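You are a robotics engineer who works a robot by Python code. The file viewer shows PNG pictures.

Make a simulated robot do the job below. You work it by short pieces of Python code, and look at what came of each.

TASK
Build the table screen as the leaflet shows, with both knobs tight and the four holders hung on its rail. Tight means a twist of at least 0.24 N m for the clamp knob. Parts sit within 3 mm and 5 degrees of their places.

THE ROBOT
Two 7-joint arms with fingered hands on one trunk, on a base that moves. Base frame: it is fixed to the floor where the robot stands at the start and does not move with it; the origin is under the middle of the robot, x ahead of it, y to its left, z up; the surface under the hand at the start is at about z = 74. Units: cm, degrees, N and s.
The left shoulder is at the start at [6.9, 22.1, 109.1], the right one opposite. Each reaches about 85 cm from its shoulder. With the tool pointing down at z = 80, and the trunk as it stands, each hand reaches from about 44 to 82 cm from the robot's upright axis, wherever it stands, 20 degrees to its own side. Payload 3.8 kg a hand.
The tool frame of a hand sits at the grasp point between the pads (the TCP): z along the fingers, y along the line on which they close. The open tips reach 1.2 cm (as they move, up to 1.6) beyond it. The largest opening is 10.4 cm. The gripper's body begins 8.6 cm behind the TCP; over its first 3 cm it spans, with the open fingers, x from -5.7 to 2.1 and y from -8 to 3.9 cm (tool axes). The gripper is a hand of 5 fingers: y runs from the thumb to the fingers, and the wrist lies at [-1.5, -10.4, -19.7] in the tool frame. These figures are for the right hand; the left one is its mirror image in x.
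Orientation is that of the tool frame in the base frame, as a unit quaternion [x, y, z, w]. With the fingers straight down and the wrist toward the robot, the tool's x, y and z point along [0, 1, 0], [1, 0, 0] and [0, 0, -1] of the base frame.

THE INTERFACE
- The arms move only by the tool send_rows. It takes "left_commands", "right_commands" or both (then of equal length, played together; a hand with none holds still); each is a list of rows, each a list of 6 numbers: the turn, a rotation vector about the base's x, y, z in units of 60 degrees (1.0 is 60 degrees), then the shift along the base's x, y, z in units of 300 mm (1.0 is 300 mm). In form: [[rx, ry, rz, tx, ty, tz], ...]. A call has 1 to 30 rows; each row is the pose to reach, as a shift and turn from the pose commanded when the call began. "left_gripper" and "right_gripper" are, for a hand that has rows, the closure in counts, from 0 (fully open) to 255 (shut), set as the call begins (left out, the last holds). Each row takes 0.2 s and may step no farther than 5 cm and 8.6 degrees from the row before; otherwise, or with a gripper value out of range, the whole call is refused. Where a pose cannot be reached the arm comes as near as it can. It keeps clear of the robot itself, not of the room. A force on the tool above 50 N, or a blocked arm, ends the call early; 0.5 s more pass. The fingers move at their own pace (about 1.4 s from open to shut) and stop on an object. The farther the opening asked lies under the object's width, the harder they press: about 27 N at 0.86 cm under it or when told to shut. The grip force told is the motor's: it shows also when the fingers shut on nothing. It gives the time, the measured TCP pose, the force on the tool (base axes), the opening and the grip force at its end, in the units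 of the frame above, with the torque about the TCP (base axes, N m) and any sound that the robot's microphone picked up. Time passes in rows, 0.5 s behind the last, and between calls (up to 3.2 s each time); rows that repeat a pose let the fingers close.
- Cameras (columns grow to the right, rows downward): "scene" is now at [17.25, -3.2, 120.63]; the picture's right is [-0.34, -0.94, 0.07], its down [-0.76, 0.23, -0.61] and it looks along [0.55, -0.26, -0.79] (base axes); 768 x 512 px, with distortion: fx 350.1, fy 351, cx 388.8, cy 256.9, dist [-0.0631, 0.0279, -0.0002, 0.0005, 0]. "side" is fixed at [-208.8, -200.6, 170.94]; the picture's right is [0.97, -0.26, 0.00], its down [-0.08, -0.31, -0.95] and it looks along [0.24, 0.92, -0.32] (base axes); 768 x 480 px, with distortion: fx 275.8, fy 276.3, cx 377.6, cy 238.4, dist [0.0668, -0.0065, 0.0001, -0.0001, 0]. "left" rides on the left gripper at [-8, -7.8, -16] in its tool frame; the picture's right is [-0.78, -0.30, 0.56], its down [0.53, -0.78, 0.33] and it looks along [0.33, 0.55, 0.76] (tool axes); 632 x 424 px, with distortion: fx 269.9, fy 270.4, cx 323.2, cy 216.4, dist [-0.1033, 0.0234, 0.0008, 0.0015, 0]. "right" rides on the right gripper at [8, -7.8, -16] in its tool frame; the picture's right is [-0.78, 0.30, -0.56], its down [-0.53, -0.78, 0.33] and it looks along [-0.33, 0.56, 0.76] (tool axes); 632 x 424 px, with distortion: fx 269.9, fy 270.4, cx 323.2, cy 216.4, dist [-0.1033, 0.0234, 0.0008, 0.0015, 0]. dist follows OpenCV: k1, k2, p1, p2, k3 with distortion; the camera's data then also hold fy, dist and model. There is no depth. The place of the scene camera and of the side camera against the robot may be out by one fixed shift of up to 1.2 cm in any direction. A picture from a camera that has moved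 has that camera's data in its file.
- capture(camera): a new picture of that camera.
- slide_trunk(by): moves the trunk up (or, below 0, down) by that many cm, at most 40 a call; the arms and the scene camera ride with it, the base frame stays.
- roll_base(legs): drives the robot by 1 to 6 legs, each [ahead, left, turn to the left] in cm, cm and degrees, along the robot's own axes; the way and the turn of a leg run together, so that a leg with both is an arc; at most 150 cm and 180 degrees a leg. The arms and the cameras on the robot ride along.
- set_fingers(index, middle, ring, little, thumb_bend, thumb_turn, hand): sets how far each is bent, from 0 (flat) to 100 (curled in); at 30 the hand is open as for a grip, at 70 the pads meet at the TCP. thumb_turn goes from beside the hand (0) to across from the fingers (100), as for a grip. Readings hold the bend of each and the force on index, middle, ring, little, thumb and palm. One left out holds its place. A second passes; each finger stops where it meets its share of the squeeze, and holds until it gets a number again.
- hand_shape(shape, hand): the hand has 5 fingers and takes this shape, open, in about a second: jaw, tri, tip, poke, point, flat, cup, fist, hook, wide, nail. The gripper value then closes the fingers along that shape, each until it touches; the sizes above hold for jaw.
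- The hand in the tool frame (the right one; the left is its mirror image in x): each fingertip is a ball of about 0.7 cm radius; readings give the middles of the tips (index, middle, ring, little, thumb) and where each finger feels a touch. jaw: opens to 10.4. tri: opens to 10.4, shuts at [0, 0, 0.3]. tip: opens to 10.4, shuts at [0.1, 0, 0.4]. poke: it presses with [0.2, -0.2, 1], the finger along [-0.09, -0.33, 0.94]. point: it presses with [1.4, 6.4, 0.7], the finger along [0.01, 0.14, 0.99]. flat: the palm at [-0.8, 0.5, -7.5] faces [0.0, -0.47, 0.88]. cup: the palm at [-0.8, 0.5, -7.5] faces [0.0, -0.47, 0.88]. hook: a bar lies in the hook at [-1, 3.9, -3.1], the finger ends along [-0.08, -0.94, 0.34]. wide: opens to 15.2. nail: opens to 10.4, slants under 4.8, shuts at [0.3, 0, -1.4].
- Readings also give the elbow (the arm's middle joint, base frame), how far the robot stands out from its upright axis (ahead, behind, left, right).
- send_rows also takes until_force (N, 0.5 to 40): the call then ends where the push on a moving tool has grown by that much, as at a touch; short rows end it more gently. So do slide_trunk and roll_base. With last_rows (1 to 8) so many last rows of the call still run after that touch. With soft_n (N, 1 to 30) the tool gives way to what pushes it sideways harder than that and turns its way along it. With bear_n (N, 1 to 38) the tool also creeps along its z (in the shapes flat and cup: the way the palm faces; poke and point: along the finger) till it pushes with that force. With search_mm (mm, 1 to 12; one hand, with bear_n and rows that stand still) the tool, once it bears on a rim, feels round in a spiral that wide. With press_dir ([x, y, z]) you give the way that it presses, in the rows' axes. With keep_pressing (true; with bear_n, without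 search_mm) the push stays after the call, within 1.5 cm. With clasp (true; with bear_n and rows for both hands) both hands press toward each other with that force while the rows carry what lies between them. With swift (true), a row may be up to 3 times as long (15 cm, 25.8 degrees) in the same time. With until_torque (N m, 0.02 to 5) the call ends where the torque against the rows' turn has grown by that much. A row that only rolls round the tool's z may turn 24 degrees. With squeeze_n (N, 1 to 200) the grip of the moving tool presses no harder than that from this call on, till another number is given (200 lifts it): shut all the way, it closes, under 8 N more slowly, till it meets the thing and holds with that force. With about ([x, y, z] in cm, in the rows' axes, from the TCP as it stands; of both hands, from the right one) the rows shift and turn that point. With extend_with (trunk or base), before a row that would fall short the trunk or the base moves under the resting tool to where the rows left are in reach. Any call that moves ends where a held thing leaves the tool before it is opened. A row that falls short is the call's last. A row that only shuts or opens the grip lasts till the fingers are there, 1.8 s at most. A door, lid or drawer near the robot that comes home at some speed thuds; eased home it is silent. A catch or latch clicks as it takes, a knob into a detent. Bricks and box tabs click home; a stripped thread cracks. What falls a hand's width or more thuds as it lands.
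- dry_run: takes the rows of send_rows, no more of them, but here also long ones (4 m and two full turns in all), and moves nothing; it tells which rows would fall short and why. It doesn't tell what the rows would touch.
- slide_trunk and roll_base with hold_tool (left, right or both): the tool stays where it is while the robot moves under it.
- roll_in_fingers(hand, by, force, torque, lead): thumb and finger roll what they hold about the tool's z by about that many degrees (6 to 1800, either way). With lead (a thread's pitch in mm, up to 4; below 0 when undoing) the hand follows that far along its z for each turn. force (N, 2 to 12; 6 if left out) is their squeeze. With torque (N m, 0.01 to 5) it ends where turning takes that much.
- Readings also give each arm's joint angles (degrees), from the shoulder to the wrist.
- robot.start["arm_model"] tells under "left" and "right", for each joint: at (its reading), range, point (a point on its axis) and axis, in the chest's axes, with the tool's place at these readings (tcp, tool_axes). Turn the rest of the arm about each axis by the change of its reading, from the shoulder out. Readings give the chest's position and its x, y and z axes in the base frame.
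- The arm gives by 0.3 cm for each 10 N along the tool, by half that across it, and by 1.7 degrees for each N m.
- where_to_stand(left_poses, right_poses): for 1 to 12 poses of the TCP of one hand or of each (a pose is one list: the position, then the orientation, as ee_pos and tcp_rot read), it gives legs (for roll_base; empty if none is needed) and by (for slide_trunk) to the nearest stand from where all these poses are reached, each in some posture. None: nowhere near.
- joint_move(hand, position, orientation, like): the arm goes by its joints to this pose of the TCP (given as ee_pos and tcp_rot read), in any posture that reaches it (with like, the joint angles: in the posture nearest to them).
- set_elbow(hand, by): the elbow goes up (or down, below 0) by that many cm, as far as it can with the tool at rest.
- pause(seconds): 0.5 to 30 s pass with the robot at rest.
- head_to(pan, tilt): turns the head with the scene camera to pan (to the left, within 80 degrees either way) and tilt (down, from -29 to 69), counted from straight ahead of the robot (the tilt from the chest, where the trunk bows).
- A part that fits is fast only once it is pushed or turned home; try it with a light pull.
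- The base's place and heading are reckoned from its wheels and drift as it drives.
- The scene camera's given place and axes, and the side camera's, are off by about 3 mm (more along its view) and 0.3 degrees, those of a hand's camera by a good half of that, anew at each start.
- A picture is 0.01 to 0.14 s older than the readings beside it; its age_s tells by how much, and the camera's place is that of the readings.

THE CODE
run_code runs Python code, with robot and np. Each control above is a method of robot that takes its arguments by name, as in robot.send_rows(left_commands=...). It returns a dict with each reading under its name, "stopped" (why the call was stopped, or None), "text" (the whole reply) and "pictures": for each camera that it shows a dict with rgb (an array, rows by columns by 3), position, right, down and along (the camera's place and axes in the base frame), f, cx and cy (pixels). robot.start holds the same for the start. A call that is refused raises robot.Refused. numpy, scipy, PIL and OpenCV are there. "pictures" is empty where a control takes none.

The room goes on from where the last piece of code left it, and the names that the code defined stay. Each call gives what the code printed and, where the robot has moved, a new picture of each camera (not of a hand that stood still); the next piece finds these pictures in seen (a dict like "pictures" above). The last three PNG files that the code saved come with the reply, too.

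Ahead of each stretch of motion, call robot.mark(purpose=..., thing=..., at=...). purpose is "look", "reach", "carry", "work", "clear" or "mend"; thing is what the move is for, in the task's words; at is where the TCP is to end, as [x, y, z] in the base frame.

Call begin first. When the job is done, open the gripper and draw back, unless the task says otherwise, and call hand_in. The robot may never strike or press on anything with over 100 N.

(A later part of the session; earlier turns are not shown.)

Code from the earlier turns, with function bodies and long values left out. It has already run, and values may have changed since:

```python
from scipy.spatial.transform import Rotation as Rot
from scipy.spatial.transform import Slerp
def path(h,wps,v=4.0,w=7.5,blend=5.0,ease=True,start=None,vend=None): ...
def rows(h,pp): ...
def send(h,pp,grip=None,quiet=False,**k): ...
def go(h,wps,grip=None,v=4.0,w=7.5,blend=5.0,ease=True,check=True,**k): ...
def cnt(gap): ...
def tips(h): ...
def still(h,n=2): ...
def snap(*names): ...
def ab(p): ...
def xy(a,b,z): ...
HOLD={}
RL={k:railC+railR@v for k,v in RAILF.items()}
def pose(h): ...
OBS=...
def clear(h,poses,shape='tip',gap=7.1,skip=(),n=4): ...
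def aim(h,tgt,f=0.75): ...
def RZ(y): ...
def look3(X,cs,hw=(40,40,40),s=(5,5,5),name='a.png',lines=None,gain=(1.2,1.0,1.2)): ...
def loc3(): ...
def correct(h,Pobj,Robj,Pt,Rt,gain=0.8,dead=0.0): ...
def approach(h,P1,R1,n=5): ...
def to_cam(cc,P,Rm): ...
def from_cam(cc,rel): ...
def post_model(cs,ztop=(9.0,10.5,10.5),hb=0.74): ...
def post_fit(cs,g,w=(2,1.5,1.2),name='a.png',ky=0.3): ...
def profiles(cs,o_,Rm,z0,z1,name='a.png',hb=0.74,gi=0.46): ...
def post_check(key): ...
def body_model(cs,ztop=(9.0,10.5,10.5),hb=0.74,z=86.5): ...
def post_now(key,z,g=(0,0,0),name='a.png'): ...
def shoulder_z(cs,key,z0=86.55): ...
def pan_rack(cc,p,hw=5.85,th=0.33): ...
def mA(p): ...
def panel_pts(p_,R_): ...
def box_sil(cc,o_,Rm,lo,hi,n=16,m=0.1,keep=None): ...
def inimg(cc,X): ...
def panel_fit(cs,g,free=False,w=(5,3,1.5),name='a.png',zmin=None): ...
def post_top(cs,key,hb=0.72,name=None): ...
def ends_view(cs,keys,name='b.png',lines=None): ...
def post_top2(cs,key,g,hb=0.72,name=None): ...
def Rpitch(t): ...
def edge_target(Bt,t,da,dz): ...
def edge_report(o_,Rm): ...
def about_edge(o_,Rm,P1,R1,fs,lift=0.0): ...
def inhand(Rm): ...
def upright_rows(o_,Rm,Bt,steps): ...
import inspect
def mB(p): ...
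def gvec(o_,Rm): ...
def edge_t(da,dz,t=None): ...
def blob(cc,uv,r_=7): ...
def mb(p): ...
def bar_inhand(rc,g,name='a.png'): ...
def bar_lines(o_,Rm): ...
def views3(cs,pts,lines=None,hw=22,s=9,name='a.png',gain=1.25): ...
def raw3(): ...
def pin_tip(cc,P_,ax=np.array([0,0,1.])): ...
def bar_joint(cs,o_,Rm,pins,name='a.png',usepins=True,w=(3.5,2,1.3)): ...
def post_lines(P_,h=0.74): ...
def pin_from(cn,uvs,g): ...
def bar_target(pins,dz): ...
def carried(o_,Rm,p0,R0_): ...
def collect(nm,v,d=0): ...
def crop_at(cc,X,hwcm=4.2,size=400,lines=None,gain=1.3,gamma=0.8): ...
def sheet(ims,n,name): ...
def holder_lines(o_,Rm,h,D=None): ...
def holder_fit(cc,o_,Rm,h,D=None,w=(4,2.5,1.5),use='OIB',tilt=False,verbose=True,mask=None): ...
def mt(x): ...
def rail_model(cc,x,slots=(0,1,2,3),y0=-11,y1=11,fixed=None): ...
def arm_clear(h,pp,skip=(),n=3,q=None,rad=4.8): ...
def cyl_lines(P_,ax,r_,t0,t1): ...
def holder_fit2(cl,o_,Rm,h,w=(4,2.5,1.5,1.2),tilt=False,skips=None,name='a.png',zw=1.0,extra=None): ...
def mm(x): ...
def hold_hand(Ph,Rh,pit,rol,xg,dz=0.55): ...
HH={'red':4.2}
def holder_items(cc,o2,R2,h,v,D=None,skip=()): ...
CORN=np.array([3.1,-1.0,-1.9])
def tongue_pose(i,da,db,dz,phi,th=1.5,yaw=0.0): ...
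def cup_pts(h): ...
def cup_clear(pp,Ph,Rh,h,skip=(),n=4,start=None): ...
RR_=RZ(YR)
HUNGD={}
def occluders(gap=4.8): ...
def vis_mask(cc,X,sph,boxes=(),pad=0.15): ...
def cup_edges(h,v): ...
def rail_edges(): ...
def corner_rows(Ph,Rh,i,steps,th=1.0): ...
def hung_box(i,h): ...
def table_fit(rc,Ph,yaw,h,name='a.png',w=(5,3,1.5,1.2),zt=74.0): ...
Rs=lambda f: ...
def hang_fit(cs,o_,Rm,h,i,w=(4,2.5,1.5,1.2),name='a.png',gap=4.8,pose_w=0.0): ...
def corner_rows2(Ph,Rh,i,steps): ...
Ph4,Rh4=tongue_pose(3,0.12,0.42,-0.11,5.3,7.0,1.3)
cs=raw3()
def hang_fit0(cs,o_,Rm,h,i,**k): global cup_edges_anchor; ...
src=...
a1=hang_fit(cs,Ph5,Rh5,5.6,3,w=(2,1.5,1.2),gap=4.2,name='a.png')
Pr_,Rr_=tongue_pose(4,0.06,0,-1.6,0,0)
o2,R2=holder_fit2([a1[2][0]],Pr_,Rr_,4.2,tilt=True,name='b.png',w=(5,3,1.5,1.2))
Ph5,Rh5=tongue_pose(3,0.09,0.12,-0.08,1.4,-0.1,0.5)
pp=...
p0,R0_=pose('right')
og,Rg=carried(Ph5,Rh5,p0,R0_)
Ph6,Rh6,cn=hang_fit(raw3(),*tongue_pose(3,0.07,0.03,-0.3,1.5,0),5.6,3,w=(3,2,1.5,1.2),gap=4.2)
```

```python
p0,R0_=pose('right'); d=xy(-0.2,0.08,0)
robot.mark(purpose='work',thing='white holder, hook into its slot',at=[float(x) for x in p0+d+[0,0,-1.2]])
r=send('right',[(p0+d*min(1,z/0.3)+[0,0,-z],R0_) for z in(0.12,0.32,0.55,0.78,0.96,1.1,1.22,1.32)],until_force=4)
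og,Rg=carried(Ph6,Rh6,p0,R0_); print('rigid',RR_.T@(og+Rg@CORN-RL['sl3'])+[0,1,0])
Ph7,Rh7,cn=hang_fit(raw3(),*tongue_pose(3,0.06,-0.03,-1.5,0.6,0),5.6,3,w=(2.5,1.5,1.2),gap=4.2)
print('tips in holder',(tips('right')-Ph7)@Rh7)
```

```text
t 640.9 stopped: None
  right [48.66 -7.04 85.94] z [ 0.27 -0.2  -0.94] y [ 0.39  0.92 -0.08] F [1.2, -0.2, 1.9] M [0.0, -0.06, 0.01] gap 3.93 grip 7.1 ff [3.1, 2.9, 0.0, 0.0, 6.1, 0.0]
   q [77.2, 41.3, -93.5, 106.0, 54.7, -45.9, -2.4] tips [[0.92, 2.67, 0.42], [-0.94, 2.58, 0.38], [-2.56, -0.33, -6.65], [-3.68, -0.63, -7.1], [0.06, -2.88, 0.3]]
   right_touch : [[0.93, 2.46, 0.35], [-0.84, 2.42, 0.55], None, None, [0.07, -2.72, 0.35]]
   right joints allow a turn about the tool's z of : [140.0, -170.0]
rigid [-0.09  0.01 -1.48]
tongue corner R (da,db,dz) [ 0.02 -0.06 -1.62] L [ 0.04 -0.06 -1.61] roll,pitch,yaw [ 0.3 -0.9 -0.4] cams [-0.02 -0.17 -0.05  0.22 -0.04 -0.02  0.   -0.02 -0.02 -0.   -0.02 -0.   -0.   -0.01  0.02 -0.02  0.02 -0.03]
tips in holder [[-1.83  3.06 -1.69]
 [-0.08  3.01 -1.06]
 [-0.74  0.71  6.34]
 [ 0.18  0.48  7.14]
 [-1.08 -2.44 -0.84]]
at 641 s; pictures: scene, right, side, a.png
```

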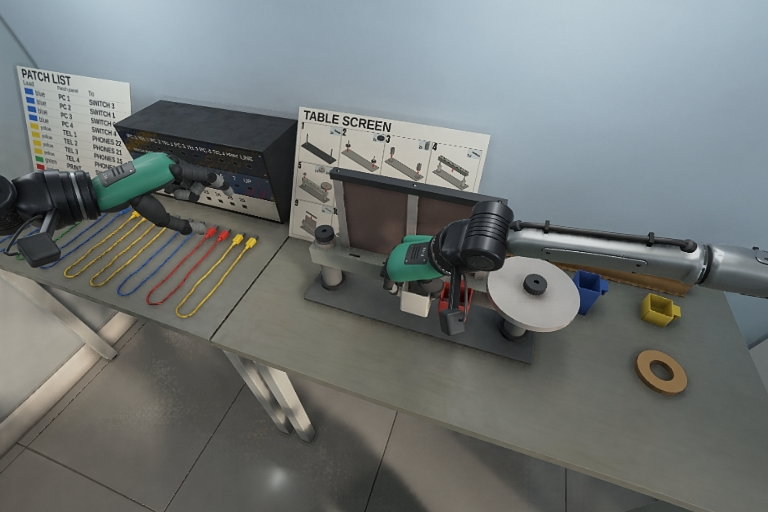

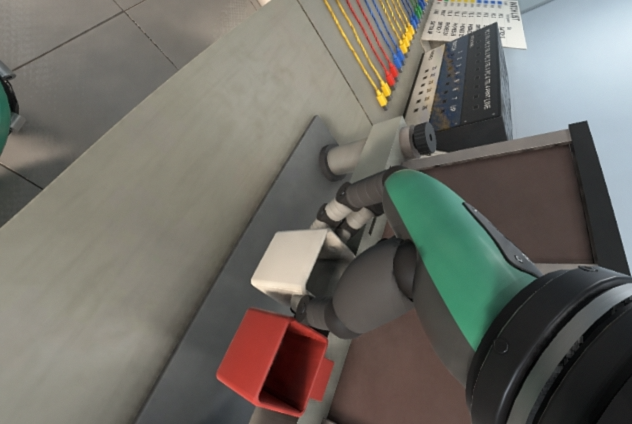

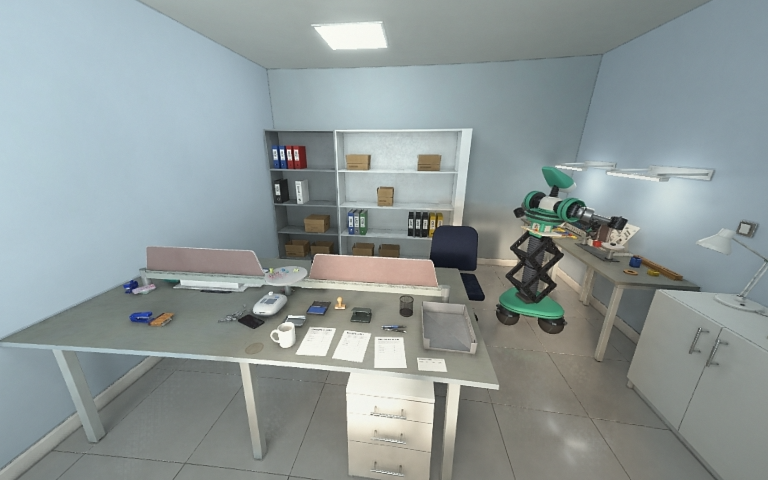

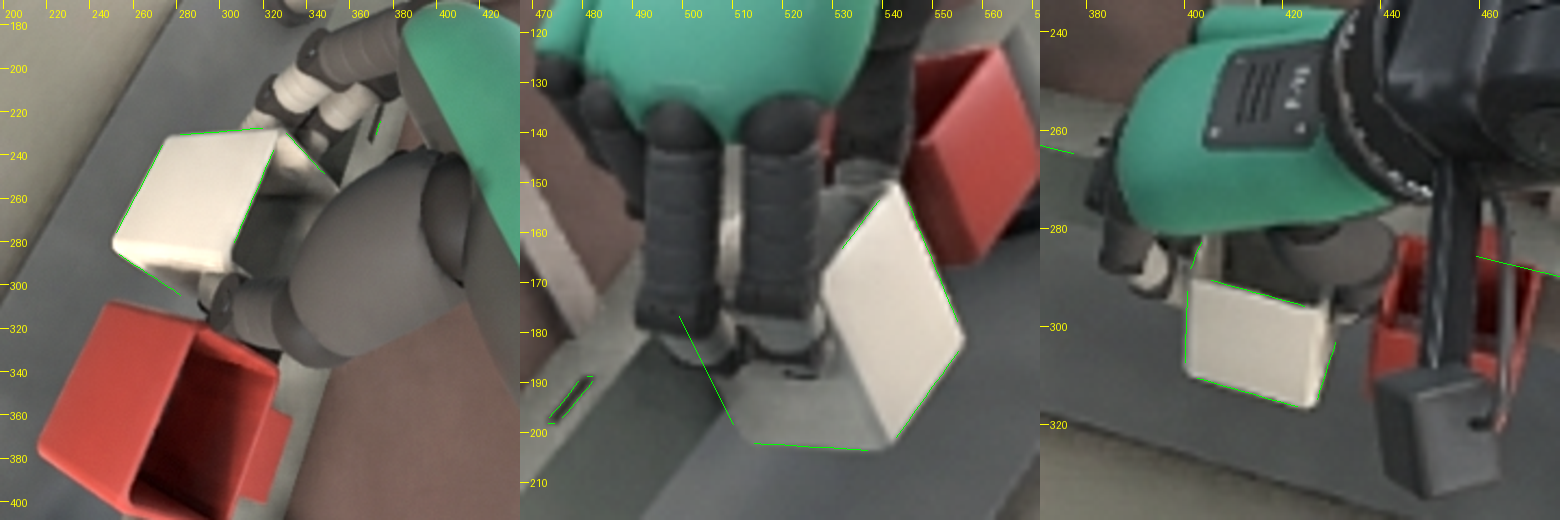

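```python
def release_rows():
    p,R=pose('right'); s=xy(0,0.2,0.04)
    return [(p+s*0.6,R),(p+s,R),(p+s,R),(p+s+xy(-0.4,0,0.05),R),(p+s+xy(-1.2,0,0.15),R),(p+s+xy(-2.3,0,0.5),R),(p+s+xy(-3.2,0,1.4),R)]
Ph,Rh=HOLD['yellow']['c']+[-0.3,0,0],RZ(HOLD['yellow']['yaw'])
G,RG=hold_hand(Ph,Rh,-8,-15,-0.55,0.6); H0=G+[0,0,4.3]
pp=release_rows(); p1,R=pp[-1]
sl_=Slerp([0,1],Rot.from_matrix([R,RG])); Rs=lambda f:sl_(f).as_matrix()
HUNGD[3]=hung_box(3,5.6); OBS['h3']=HUNGD[3]
wps=[(p1+xy(-1.2,-1.5,5.5),Rs(0.05)),(xy(44,-12,94.5),Rs(0.45)),(xy(61,-30,90),Rs(0.92)),(H0+[0,0,2.5],RG),(H0,RG)]
pp2=path('right',wps,v=4.3,w=8,blend=5,start=pp[-1])
print(len(pp2),clear('right',pp2[1:],'tri',6.2,n=5),clear('right',[(G,RG)],'tri',6.2,n=3,skip=('yellow',))); arm_clear('right',pp2+[(G,RG)],rad=4.2)
print(robot.dry_run(right_commands=rows('right',pp[-1:]+pp2+[(G,RG)]))['text'].split('\n')[0])
robot.mark(purpose='clear',thing='white holder',at=[float(x) for x in p1])
r=send('right',pp,grip=cnt(5.4))
```

```text
17 [('yellow', (2.0, 9)), ('yellow_hook', (3.3, 19)), ('tray', (3.9, 9)), ('rack', (4.1, 9)), ('topbar', (4.6, 33))] [('yellow_hook', (2.1, 19)), ('rack', (2.2, 3)), ('spare', (4.9, 40))]
q [ 69.  61. -92.  66.  52. -49.  49.] elbow [ 15. -47. 113.] ikerr 0.07 forearm [('topbar', 11.5), ('P3', 12.1), ('panB', 12.5)]
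every row is in reach
t 642.8 stopped: None
  right [45.69 -5.84 87.28] z [ 0.27 -0.2  -0.94] y [ 0.39  0.92 -0.08] F [-0.1, -0.1, 0.5] M [-0.01, -0.03, -0.03] gap 5.39 grip 0.0 ff [0.0, 0.0, 0.0, 0.1, 0.1, 0.1]
   q [76.8, 42.4, -92.6, 112.8, 50.7, -49.9, 3.4] tips [[0.87, 3.37, 0.48], [-0.74, 3.42, 0.42], [-2.43, -0.71, -5.54], [-3.61, -0.79, -6.25], [-0.04, -3.48, 0.35]]
   right joints allow a turn about the tool's z of : [130.0, -180.0]
at 643 s; pictures: scene, right, side
```

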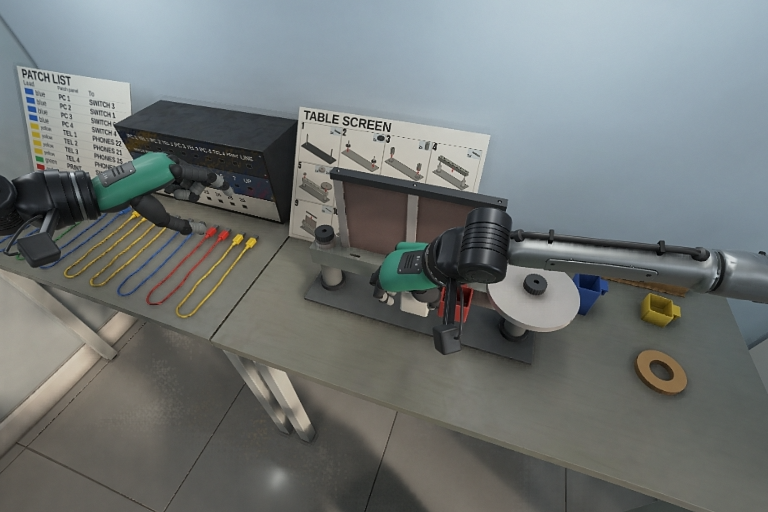

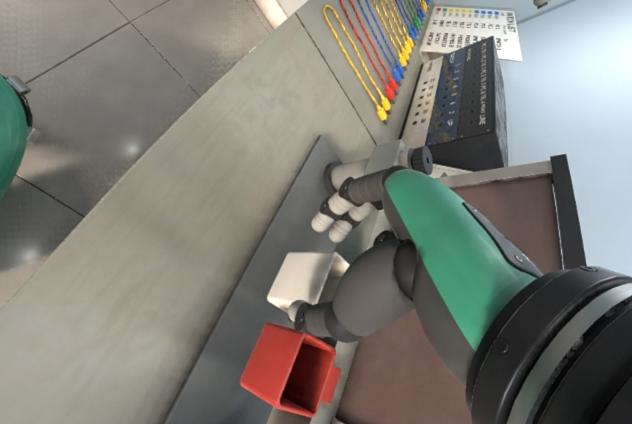

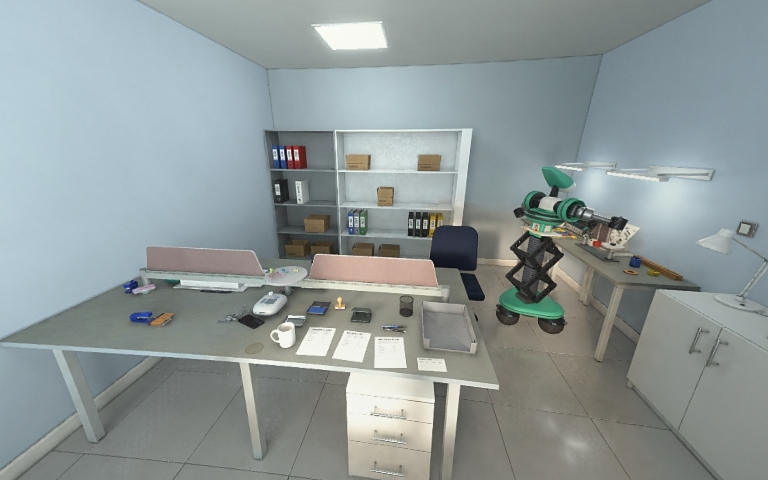

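```python
robot.mark(purpose='reach',thing='yellow holder',at=[float(x) for x in H0])
r=go('right',wps,v=4.3,w=8,blend=5,grip=cnt(6.2))
rc=snap('right')[0]; Ph,Rh,h_=table_fit(rc,Ph,HOLD['yellow']['yaw'],3.45); print(Ph,h_)
```

```text
t 646.6 stopped: None
  right [ 48.97 -56.23  81.12] z [-0.25 -0.15 -0.96] y [ 0.84 -0.52 -0.13] F [-0.1, 0.8, 0.1] M [-0.03, -0.01, -0.01] gap 6.17 grip 0.0 ff [0.0, 0.0, 0.0, 0.0, 0.0, 0.0]
   q [72.6, 65.5, -90.4, 72.9, 53.1, -54.6, 47.2] tips [[0.89, 3.83, 0.35], [-0.79, 3.8, 0.4], [-2.43, -0.71, -5.54], [-3.61, -0.79, -6.25], [0.01, -3.98, 0.33]]
   right joints allow a turn about the tool's z of : [80.0, -70.0]
fit [  48.45  -56.92 -120.67    3.08   74.17] n 96 med 0.19
[ 48.45 -56.92  77.25] 3.078732154149614
at 647 s; pictures: scene, right, side, a.png
```

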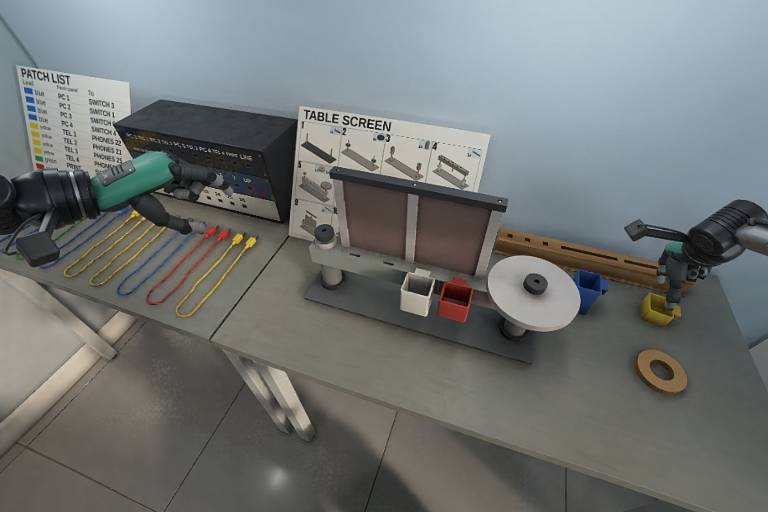

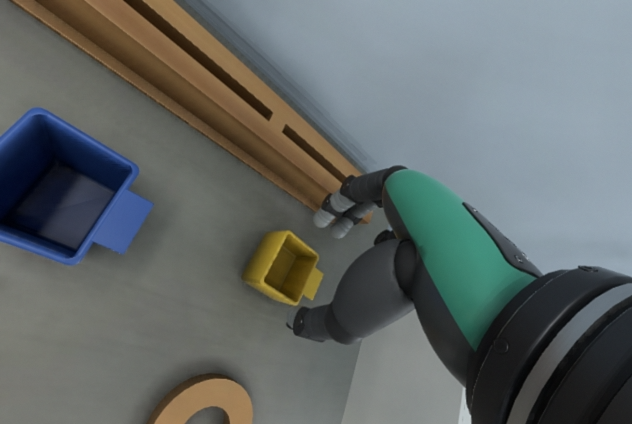

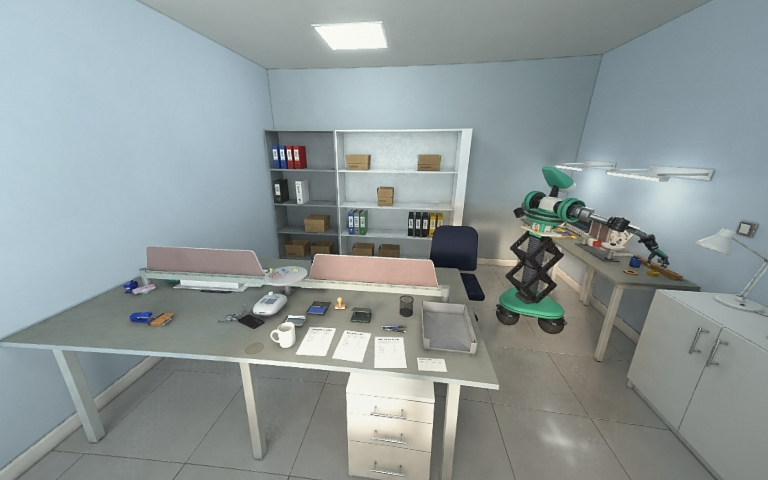

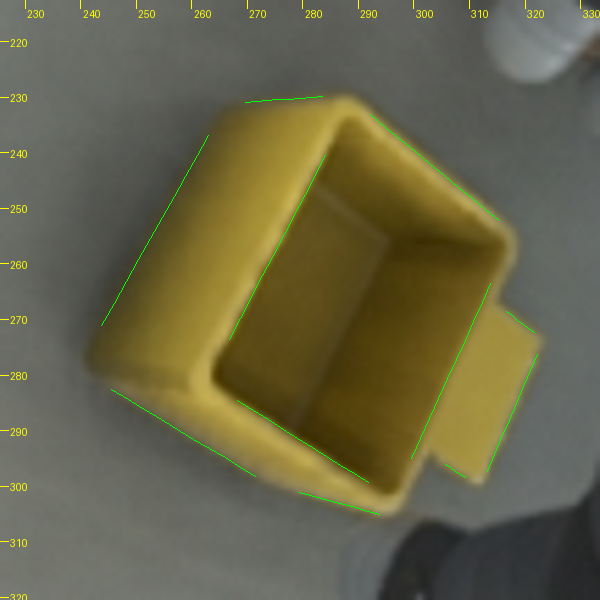

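```python
HH['yellow']=3.2; Ph=Ph+[0,0,-0.03]
G,RG=hold_hand(Ph,Rh,-8,-15,-0.55,0.68)
robot.mark(purpose='reach',thing='yellow holder',at=[float(x) for x in G])
r=send('right',approach('right',np.r_[aim('right',G,0.8),G[2]+0.08],RG,6),grip=cnt(5.9),until_force=3)
assert r['stopped'] is None
rc=snap('right')[0]; Ph1,Rh1=holder_fit2([rc],Ph,Rh,3.2,skips=[('held',)],zw=5)
print('off',(pose('right')[0]-G)@Rh,'tips in holder',(tips('right')-Ph1)@Rh1)
```

```text
t 649.0 stopped: None
  right [ 48.64 -56.37  76.34] z [-0.25 -0.15 -0.96] y [ 0.85 -0.51 -0.14] F [-0.6, 0.3, 0.1] M [0.0, 0.09, 0.03] gap 5.96 grip 0.1 ff [0.0, 0.0, 0.1, 0.0, 0.1, 0.1]
   q [67.7, 61.5, -90.9, 66.4, 52.2, -48.9, 47.5] tips [[0.82, 3.66, 0.36], [-0.77, 3.68, 0.42], [-2.43, -0.71, -5.54], [-3.61, -0.79, -6.25], [-0.02, -3.66, 0.27]]
   right joints allow a turn about the tool's z of : [70.0, -60.0]
fit [-0.09 -0.14 -0.13 -0.   -0.   -1.38] n 50 med 0.18
centre [ 48.36 -57.05  77.09] [ 66.67 -33.89  77.09] yaw -122.05 up (own x,y) [-0.  0.]
off [ 0.06 -0.16 -0.06] tips in holder [[-1.5   3.4  -1.83]
 [ 0.04  3.5  -1.48]
 [ 0.16  0.05  5.28]
 [ 1.11  0.14  6.27]
 [-0.55 -3.78 -0.47]]
at 649 s; pictures: scene, right, side, a.png
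```

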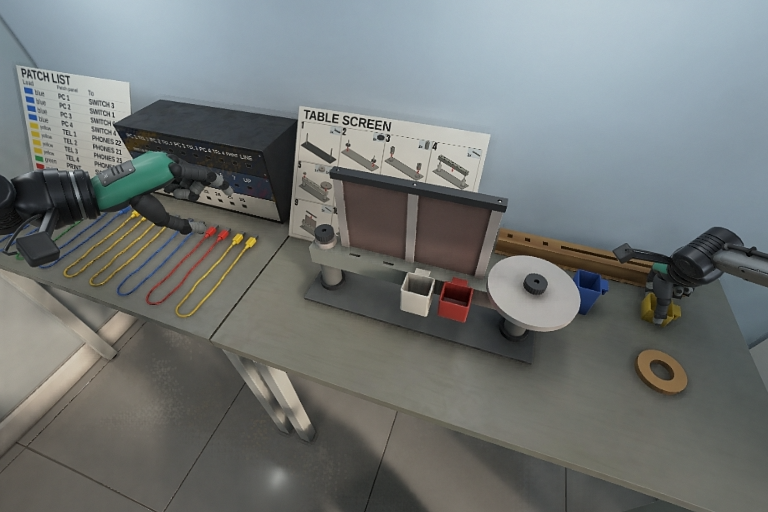

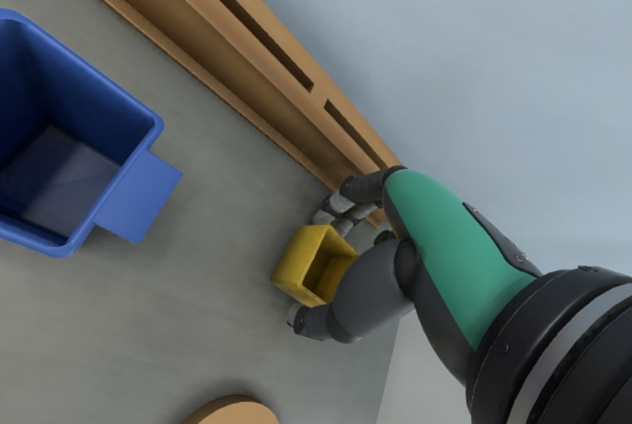

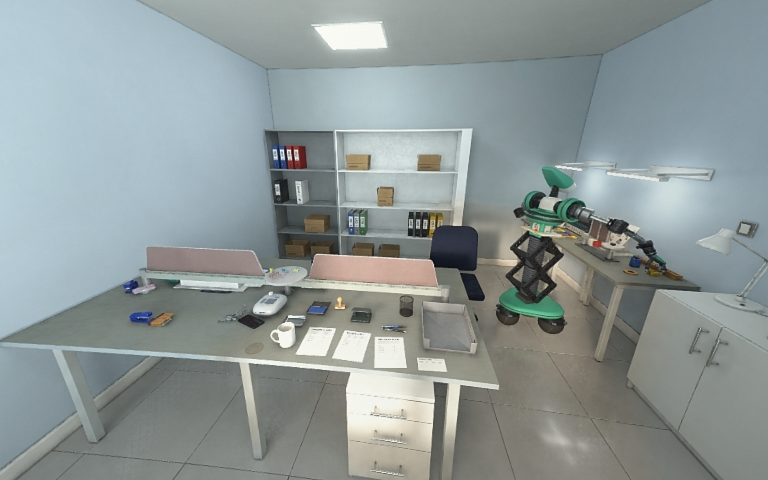

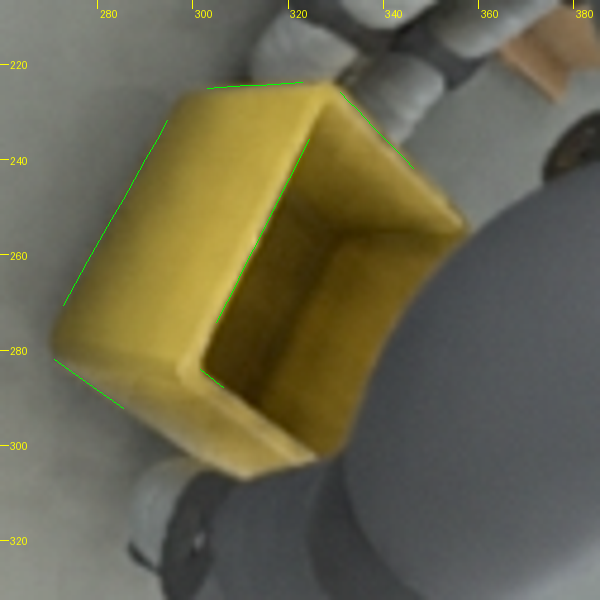

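```python
r=send('right',still('right',1),grip=255,squeeze_n=7)
rc=snap('right')[0]; Ph1,Rh1=holder_fit2([rc],Ph1,Rh1,3.2,skips=[('held',)],zw=5,name=None)
print('tips in holder',(tips('right')-Ph1)@Rh1)
OBS.pop('yellow'); OBS.pop('yellow_hook')
Pt,Rt=tongue_pose(2,-0.75,0.48,0.65,7.5,0.7)
T1,R1=correct('right',Ph1,Rh1,Pt,Rt,gain=1.0); p,R=pose('right')
sl_=Slerp([0,1],Rot.from_matrix([R,R1])); Rs=lambda f:sl_(f).as_matrix()
wps=[(p+xy(-1,0,9),Rs(0.03)),(xy(50,-16,95),Rs(0.45)),(xy(41.5,3,94.5),Rs(0.85)),(T1+xy(-3,-0.5,4.3),R1),(T1,R1)]
pp=[(p+[0,0,0.15],R)]+path('right',wps,v=4.0,w=7.5,blend=6,start=(p+[0,0,0.15],R))
print(len(pp),robot.dry_run(right_commands=rows('right',pp))['text'].split('\n')[0])
c1=clear('right',pp,'tri',4.8,n=4); c2=cup_clear(pp,Ph1,Rh1,3.2); print(c1,c2); arm_clear('right',pp,rad=4.2)
```

```text
t 650.1 stopped: None
  right [ 48.66 -56.36  76.39] z [-0.25 -0.15 -0.96] y [ 0.85 -0.51 -0.14] F [0.8, -0.6, -0.2] M [-0.02, -0.04, 0.0] gap 4.65 grip 7.1 ff [2.5, 2.2, 0.0, 0.0, 4.7, 0.0]
   q [67.8, 61.5, -90.9, 66.5, 52.2, -48.9, 47.5] tips [[0.87, 3.0, 0.43], [-0.9, 3.01, 0.43], [-2.48, -0.71, -5.82], [-3.63, -0.83, -6.46], [-0.03, -3.27, 0.29]]
   left_mean force : [0.17, 0.06, 0.02]
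   right_mean force : [0.03, 0.06, -0.04]
   right_touch : [[0.8, 2.52, 0.54], [-0.78, 2.38, 0.53], None, None, [-0.04, -2.61, 0.27]]
   right joints allow a turn about the tool's z of : [70.0, -60.0]
fit [-0.11  0.12 -0.01 -0.   -0.    0.56] n 50 med 0.16
centre [ 48.25 -56.93  77.07] [ 66.52 -33.82  77.07] yaw -121.49 up (own x,y) [-0.  0.]
tips in holder [[-1.46  2.92 -1.75]
 [ 0.24  3.01 -1.29]
 [ 0.17  0.26  5.62]
 [ 1.11  0.28  6.55]
 [-0.55 -3.22 -0.48]]
22 every row is in reach
[('h3', (1.2, 40)), ('panA', (2.2, 33)), ('rail', (2.5, 19)), ('rack', (2.9, 3))] [('rail', 0.6), ('h3', 2.0), ('panA', 2.2), ('P2', 2.5)]
q [ 78.  32. -90.  97.  64. -46.  -6.] elbow [ 26. -37. 113.] ikerr 0.01 forearm [('topbar', 6.6), ('panB', 7.7), ('P3', 8.4)]
at 650 s; pictures: scene, right, side
```

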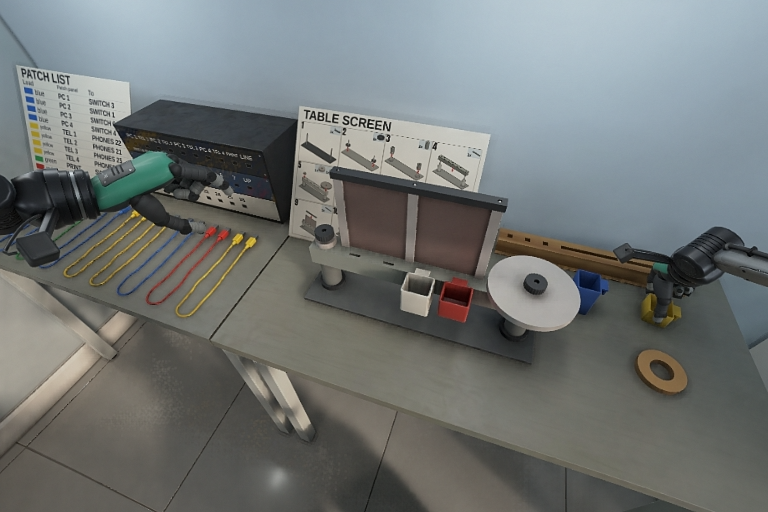

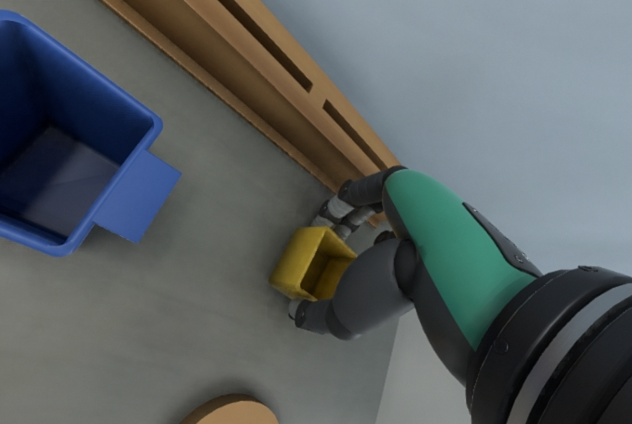

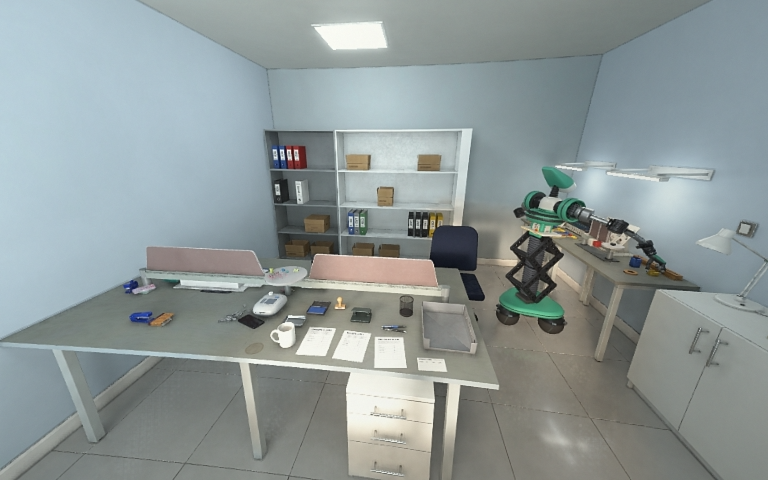

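```python
robot.mark(purpose='carry',thing='yellow holder',at=[float(x) for x in T1])
p0,R0_=p,R; r=send('right',pp); print('end error',ab(pose('right')[0]-T1))
og,Rg=carried(Ph1,Rh1,p0,R0_); cs=raw3()
Ph3,Rh3,cn=hang_fit(cs,og+xy(0.25,-0.2,0),Rg,3.2,2,w=(3.5,2.5,1.5,1.2))
_=hang_fit(cs,Ph3,Rh3,3.2,2,w=(2,1.5,1.2),anchors=(1,2),name='b.png')
```

```text
t 654.9 stopped: None
  right [50.83 -0.96 88.56] z [ 0.23 -0.1  -0.97] y [ 0.37  0.93 -0.01] F [-0.1, -0.3, -0.4] M [-0.02, 0.01, 0.01] gap 4.53 grip 6.8 ff [3.7, 3.1, 0.0, 0.1, 6.7, 0.0]
   q [78.5, 32.0, -89.8, 97.6, 63.6, -46.1, -5.6] tips [[0.91, 2.92, 0.4], [-0.78, 2.81, 0.44], [-2.54, -0.5, -6.47], [-3.67, -0.62, -7.01], [-0.03, -3.27, 0.29]]
   right_touch : [[0.89, 2.35, 0.39], [-0.81, 2.33, 0.44], None, None, [0.0, -2.62, 0.22]]
   right joints allow a turn about the tool's z of : [120.0, -150.0]
end error [ 0.05 -0.    0.02]
tongue corner R (da,db,dz) [-0.61  0.28  0.84] L [-0.69  0.26  1.08] roll,pitch,yaw [6.9 1.6 2.4] cams [ 0.   -0.04  0.09 -0.02  0.26  0.04  0.02 -0.04 -0.05 -0.   -0.02  0.01 -0.   -0.    0.01 -0.   -0.01 -0.  ]
tongue corner R (da,db,dz) [-0.62  0.27  0.89] L [-0.71  0.25  1.14] roll,pitch,yaw [7.3 1.6 2.7] cams [ 0.07 -0.07  0.16  0.08  0.52  0.02  0.04  0.01 -0.02 -0.17  0.22  0.11  0.08 -0.02  0.   -0.04  0.03  0.01]
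at 655 s; pictures: scene, right, side, a.png, b.png
```

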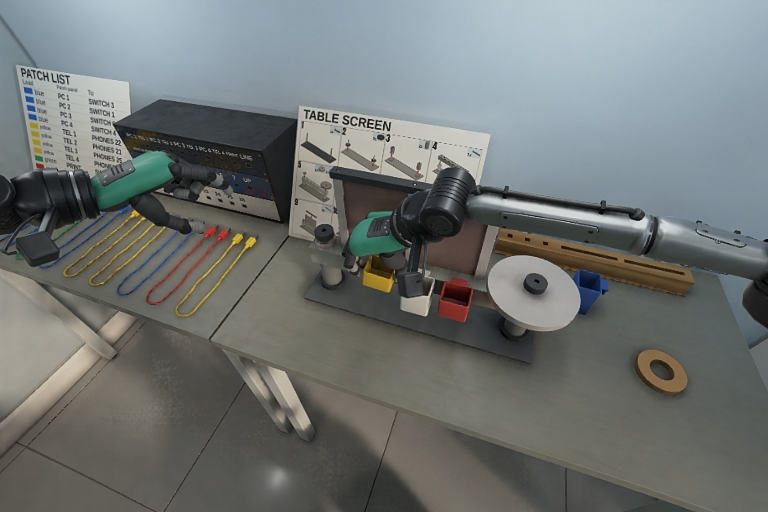

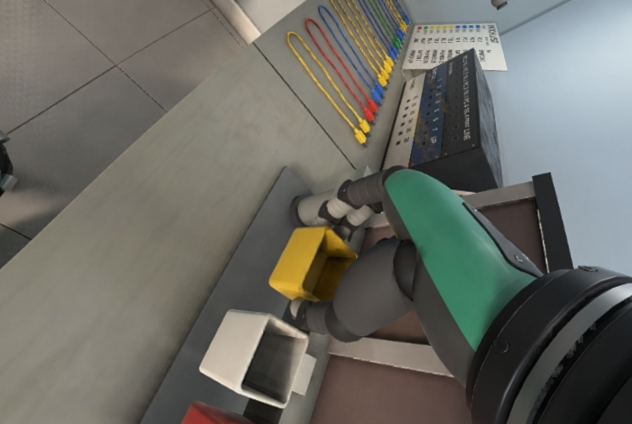

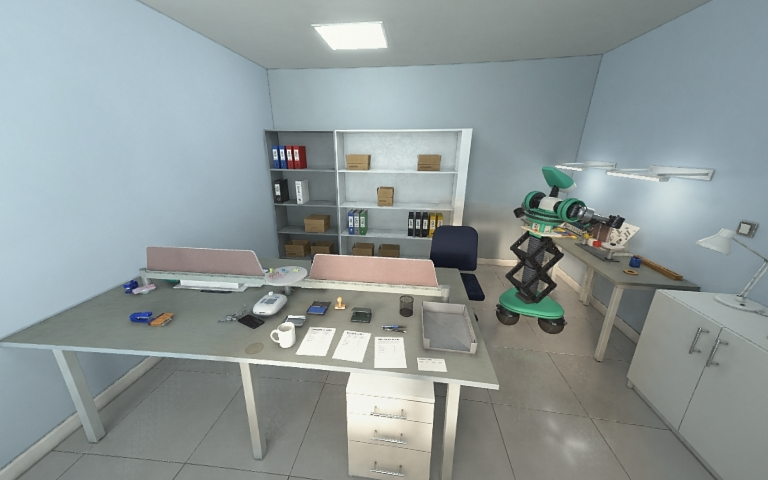

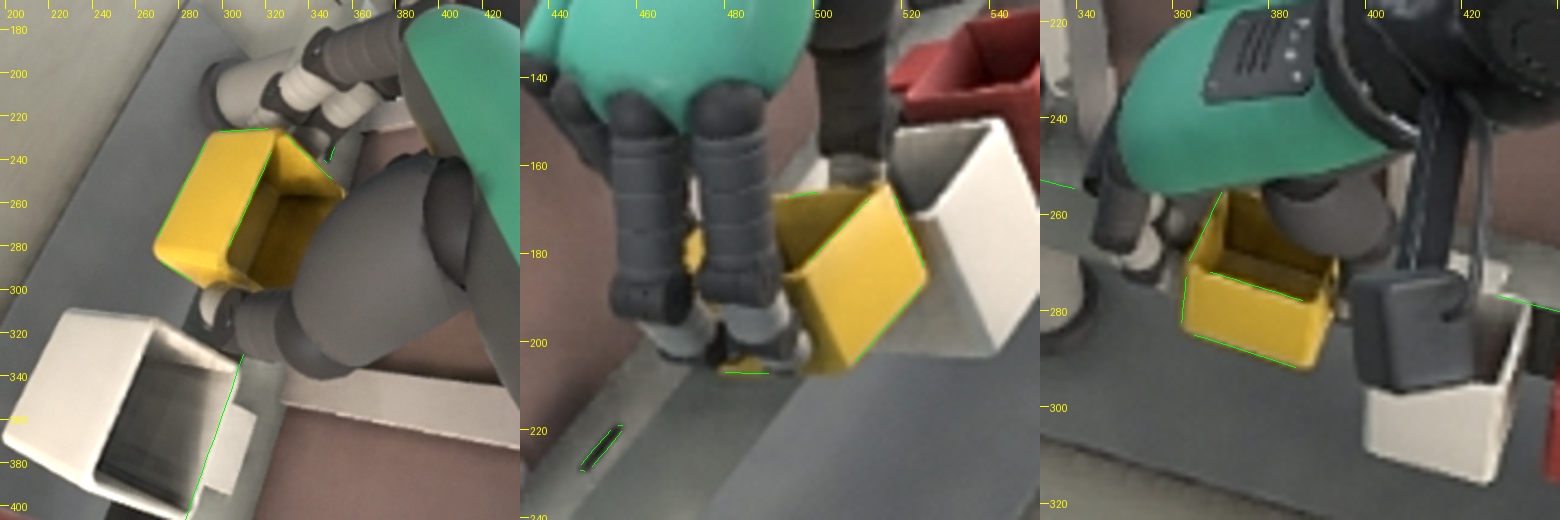

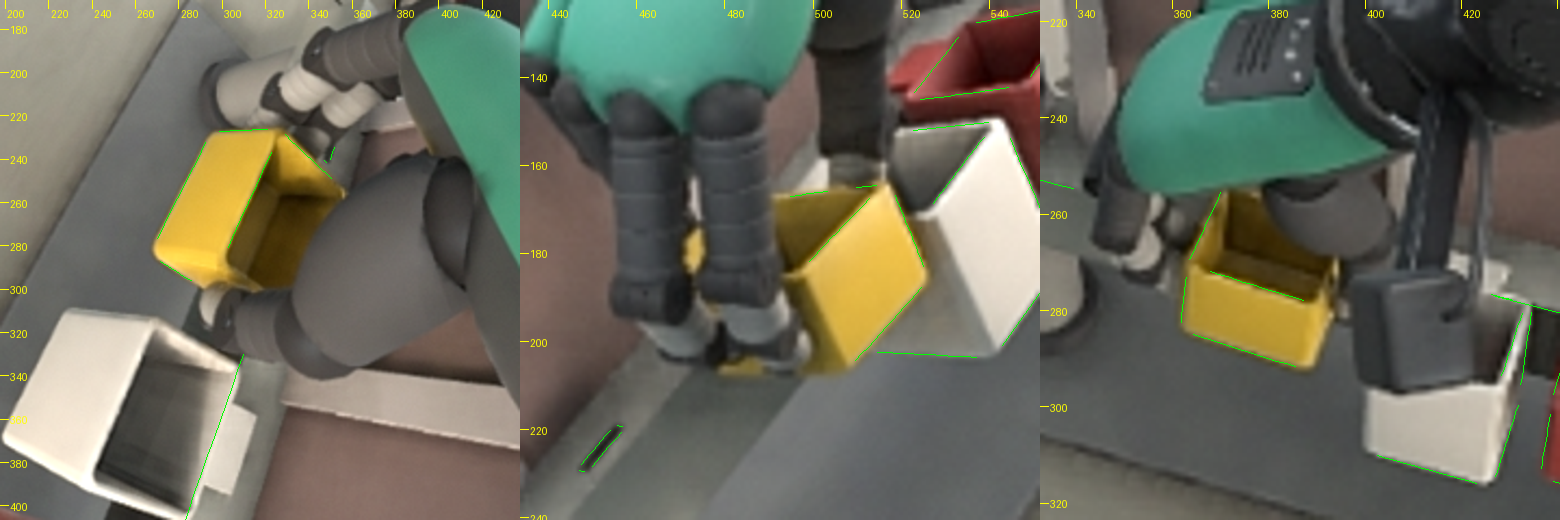

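```python
pp=corner_rows2(Ph3,Rh3,2,[(-0.48,0.26,0.76,7,1.6,1.7),(-0.3,0.24,0.6,7.3,1.5,0.7),(-0.15,0.22,0.44,7.5,1.4,0.1),(-0.08,0.2,0.3,7.5,1.3,0)])
robot.mark(purpose='carry',thing='yellow holder',at=[float(x) for x in pp[-1][0]]); p0,R0_=pose('right')
r=send('right',pp,until_force=3)
og,Rg=carried(Ph3,Rh3,p0,R0_); print('rigid',RR_.T@(og+Rg@CORN-RL['sl2'])+[0,1,0])
Ph4,Rh4,cn=hang_fit(raw3(),og,Rg,3.2,2,w=(2.5,1.5,1.2))
```

```text
t 656.1 stopped: None
  right [51.11 -1.07 87.98] z [ 0.23 -0.11 -0.97] y [ 0.41  0.91 -0.  ] F [-0.6, -0.5, 0.4] M [-0.03, 0.01, -0.01] gap 4.53 grip 6.6 ff [3.6, 3.1, 0.0, 0.0, 6.7, 0.0]
   q [77.4, 31.8, -89.8, 97.2, 60.1, -45.5, -2.0] tips [[0.91, 2.92, 0.4], [-0.78, 2.81, 0.44], [-2.54, -0.5, -6.47], [-3.67, -0.62, -7.01], [-0.03, -3.27, 0.29]]
   right_touch : [[0.95, 2.37, 0.43], [-0.76, 2.39, 0.44], None, None, [0.07, -2.67, 0.24]]
   right joints allow a turn about the tool's z of : [120.0, -150.0]
rigid [-0.35  0.13  0.27]
tongue corner R (da,db,dz) [-0.14  0.22  0.25] L [-0.14  0.2   0.53] roll,pitch,yaw [7.8 1.  0.1] cams [-0.01 -0.08  0.09 -0.02  0.07  0.03  0.02 -0.03 -0.04 -0.01 -0.    0.01  0.    0.01  0.01  0.01 -0.01  0.  ]
at 656 s; pictures: scene, right, side, a.png
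```

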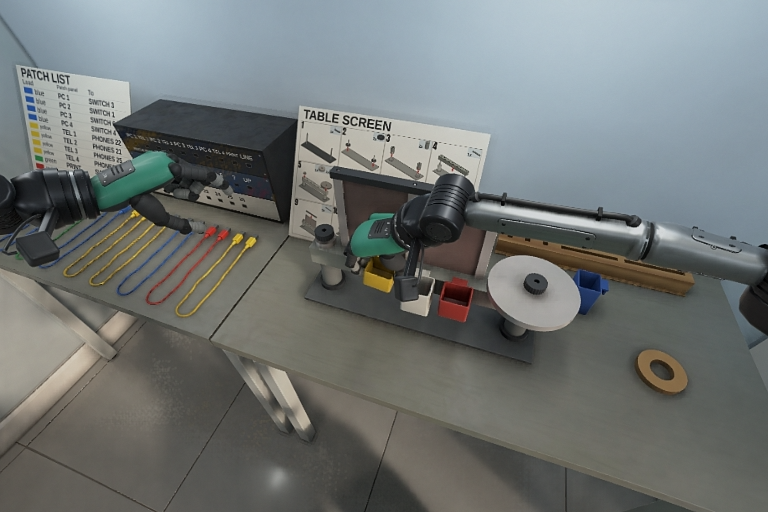

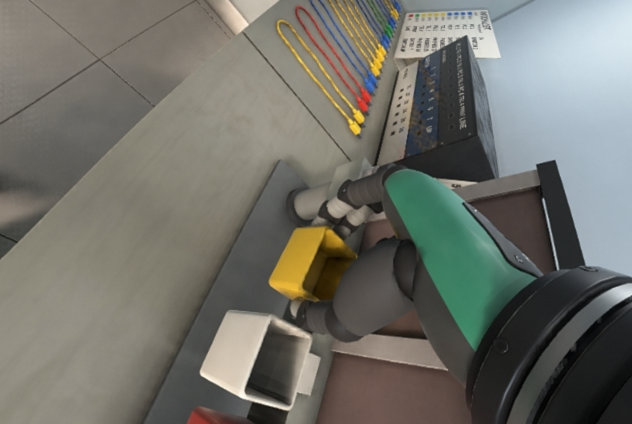

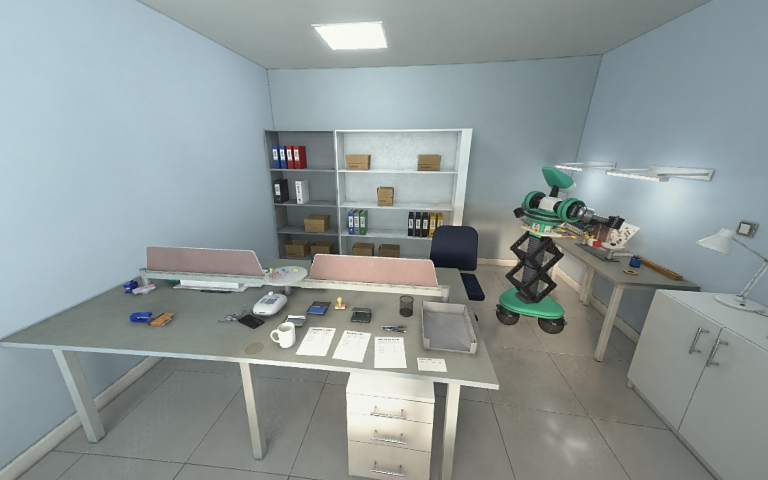

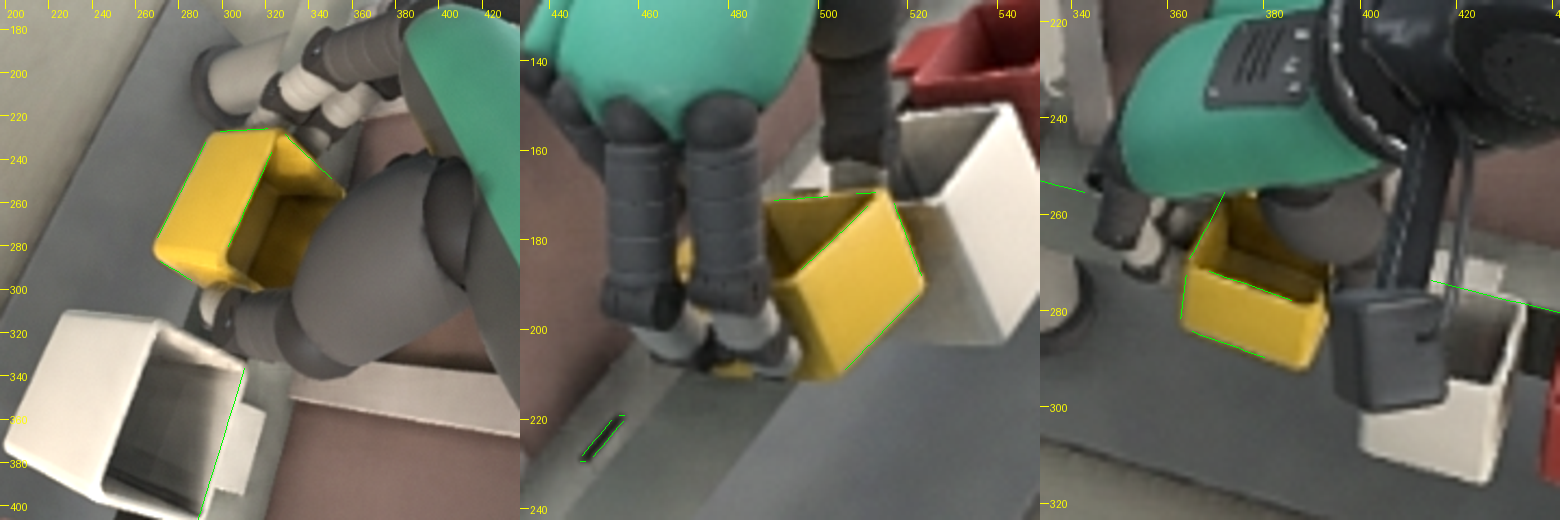

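```python
pp=corner_rows2(Ph4,Rh4,2,[(0.02,0.21,0.22,7.8,1,0),(0.09,0.2,0.14,7.8,1,0),(0.1,0.19,0.02,7.8,1,0),(0.1,0.15,-0.09,7.8,1,0),(0.1,0.06,-0.15,7.8,1,0),(0.09,-0.04,-0.19,7.5,1,0),(0.08,-0.11,-0.24,6.5,1,0),(0.07,-0.12,-0.31,5,0.8,0),(0.06,-0.11,-0.42,3.5,0.5,0)])
robot.mark(purpose='work',thing='yellow holder, hook into its slot',at=[float(x) for x in pp[-1][0]]); p0,R0_=pose('right')
r=send('right',pp,until_force=4.5)
og,Rg=carried(Ph4,Rh4,p0,R0_); print('rigid',RR_.T@(og+Rg@CORN-RL['sl2'])+[0,1,0])
Ph5,Rh5,cn=hang_fit(raw3(),*tongue_pose(2,0.06,0,-0.25,2,0.5),3.2,2,w=(3.5,2.5,1.5,1.2),gap=4.2)
print('in-hand change',(RR_.T@(Ph5-og)).round(2),np.degrees(Rot.from_matrix(Rg.T@Rh5).as_rotvec()).round(1))
```

```text
t 658.2 stopped: None
  right [51.42 -1.28 87.12] z [ 0.22 -0.18 -0.96] y [ 0.41  0.91 -0.08] F [-0.6, 1.0, -0.3] M [0.02, 0.04, 0.04] gap 4.07 grip 6.9 ff [2.9, 3.4, 0.0, 0.0, 5.7, 0.1]
   q [78.9, 29.2, -91.7, 94.6, 60.8, -48.5, -2.4] tips [[0.86, 2.72, 0.38], [-0.82, 2.76, 0.41], [-2.53, -0.38, -6.61], [-3.63, -0.58, -7.1], [0.04, -2.96, 0.31]]
   right_touch : [[0.88, 2.32, 0.36], [-0.83, 2.4, 0.37], None, None, [-0.05, -2.48, 0.16]]
   right joints allow a turn about the tool's z of : [190.0, -110.0]
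rigid [ 0.24  0.06 -0.48]
tongue corner R (da,db,dz) [ 0.05 -0.09 -0.34] L [ 0.08 -0.09 -0.35] roll,pitch,yaw [-0.3 -0.4 -0.8] cams [ 0.05 -0.09  0.14  0.07  0.01 -0.11  0.01 -0.02 -0.04  0.   -0.    0.01  0.01  0.02  0.01  0.03 -0.02 -0.  ]
in-hand change [-0.2   0.02  0.02] [-3.9 -0.9 -0.8]
at 658 s; pictures: scene, right, side, a.png
```

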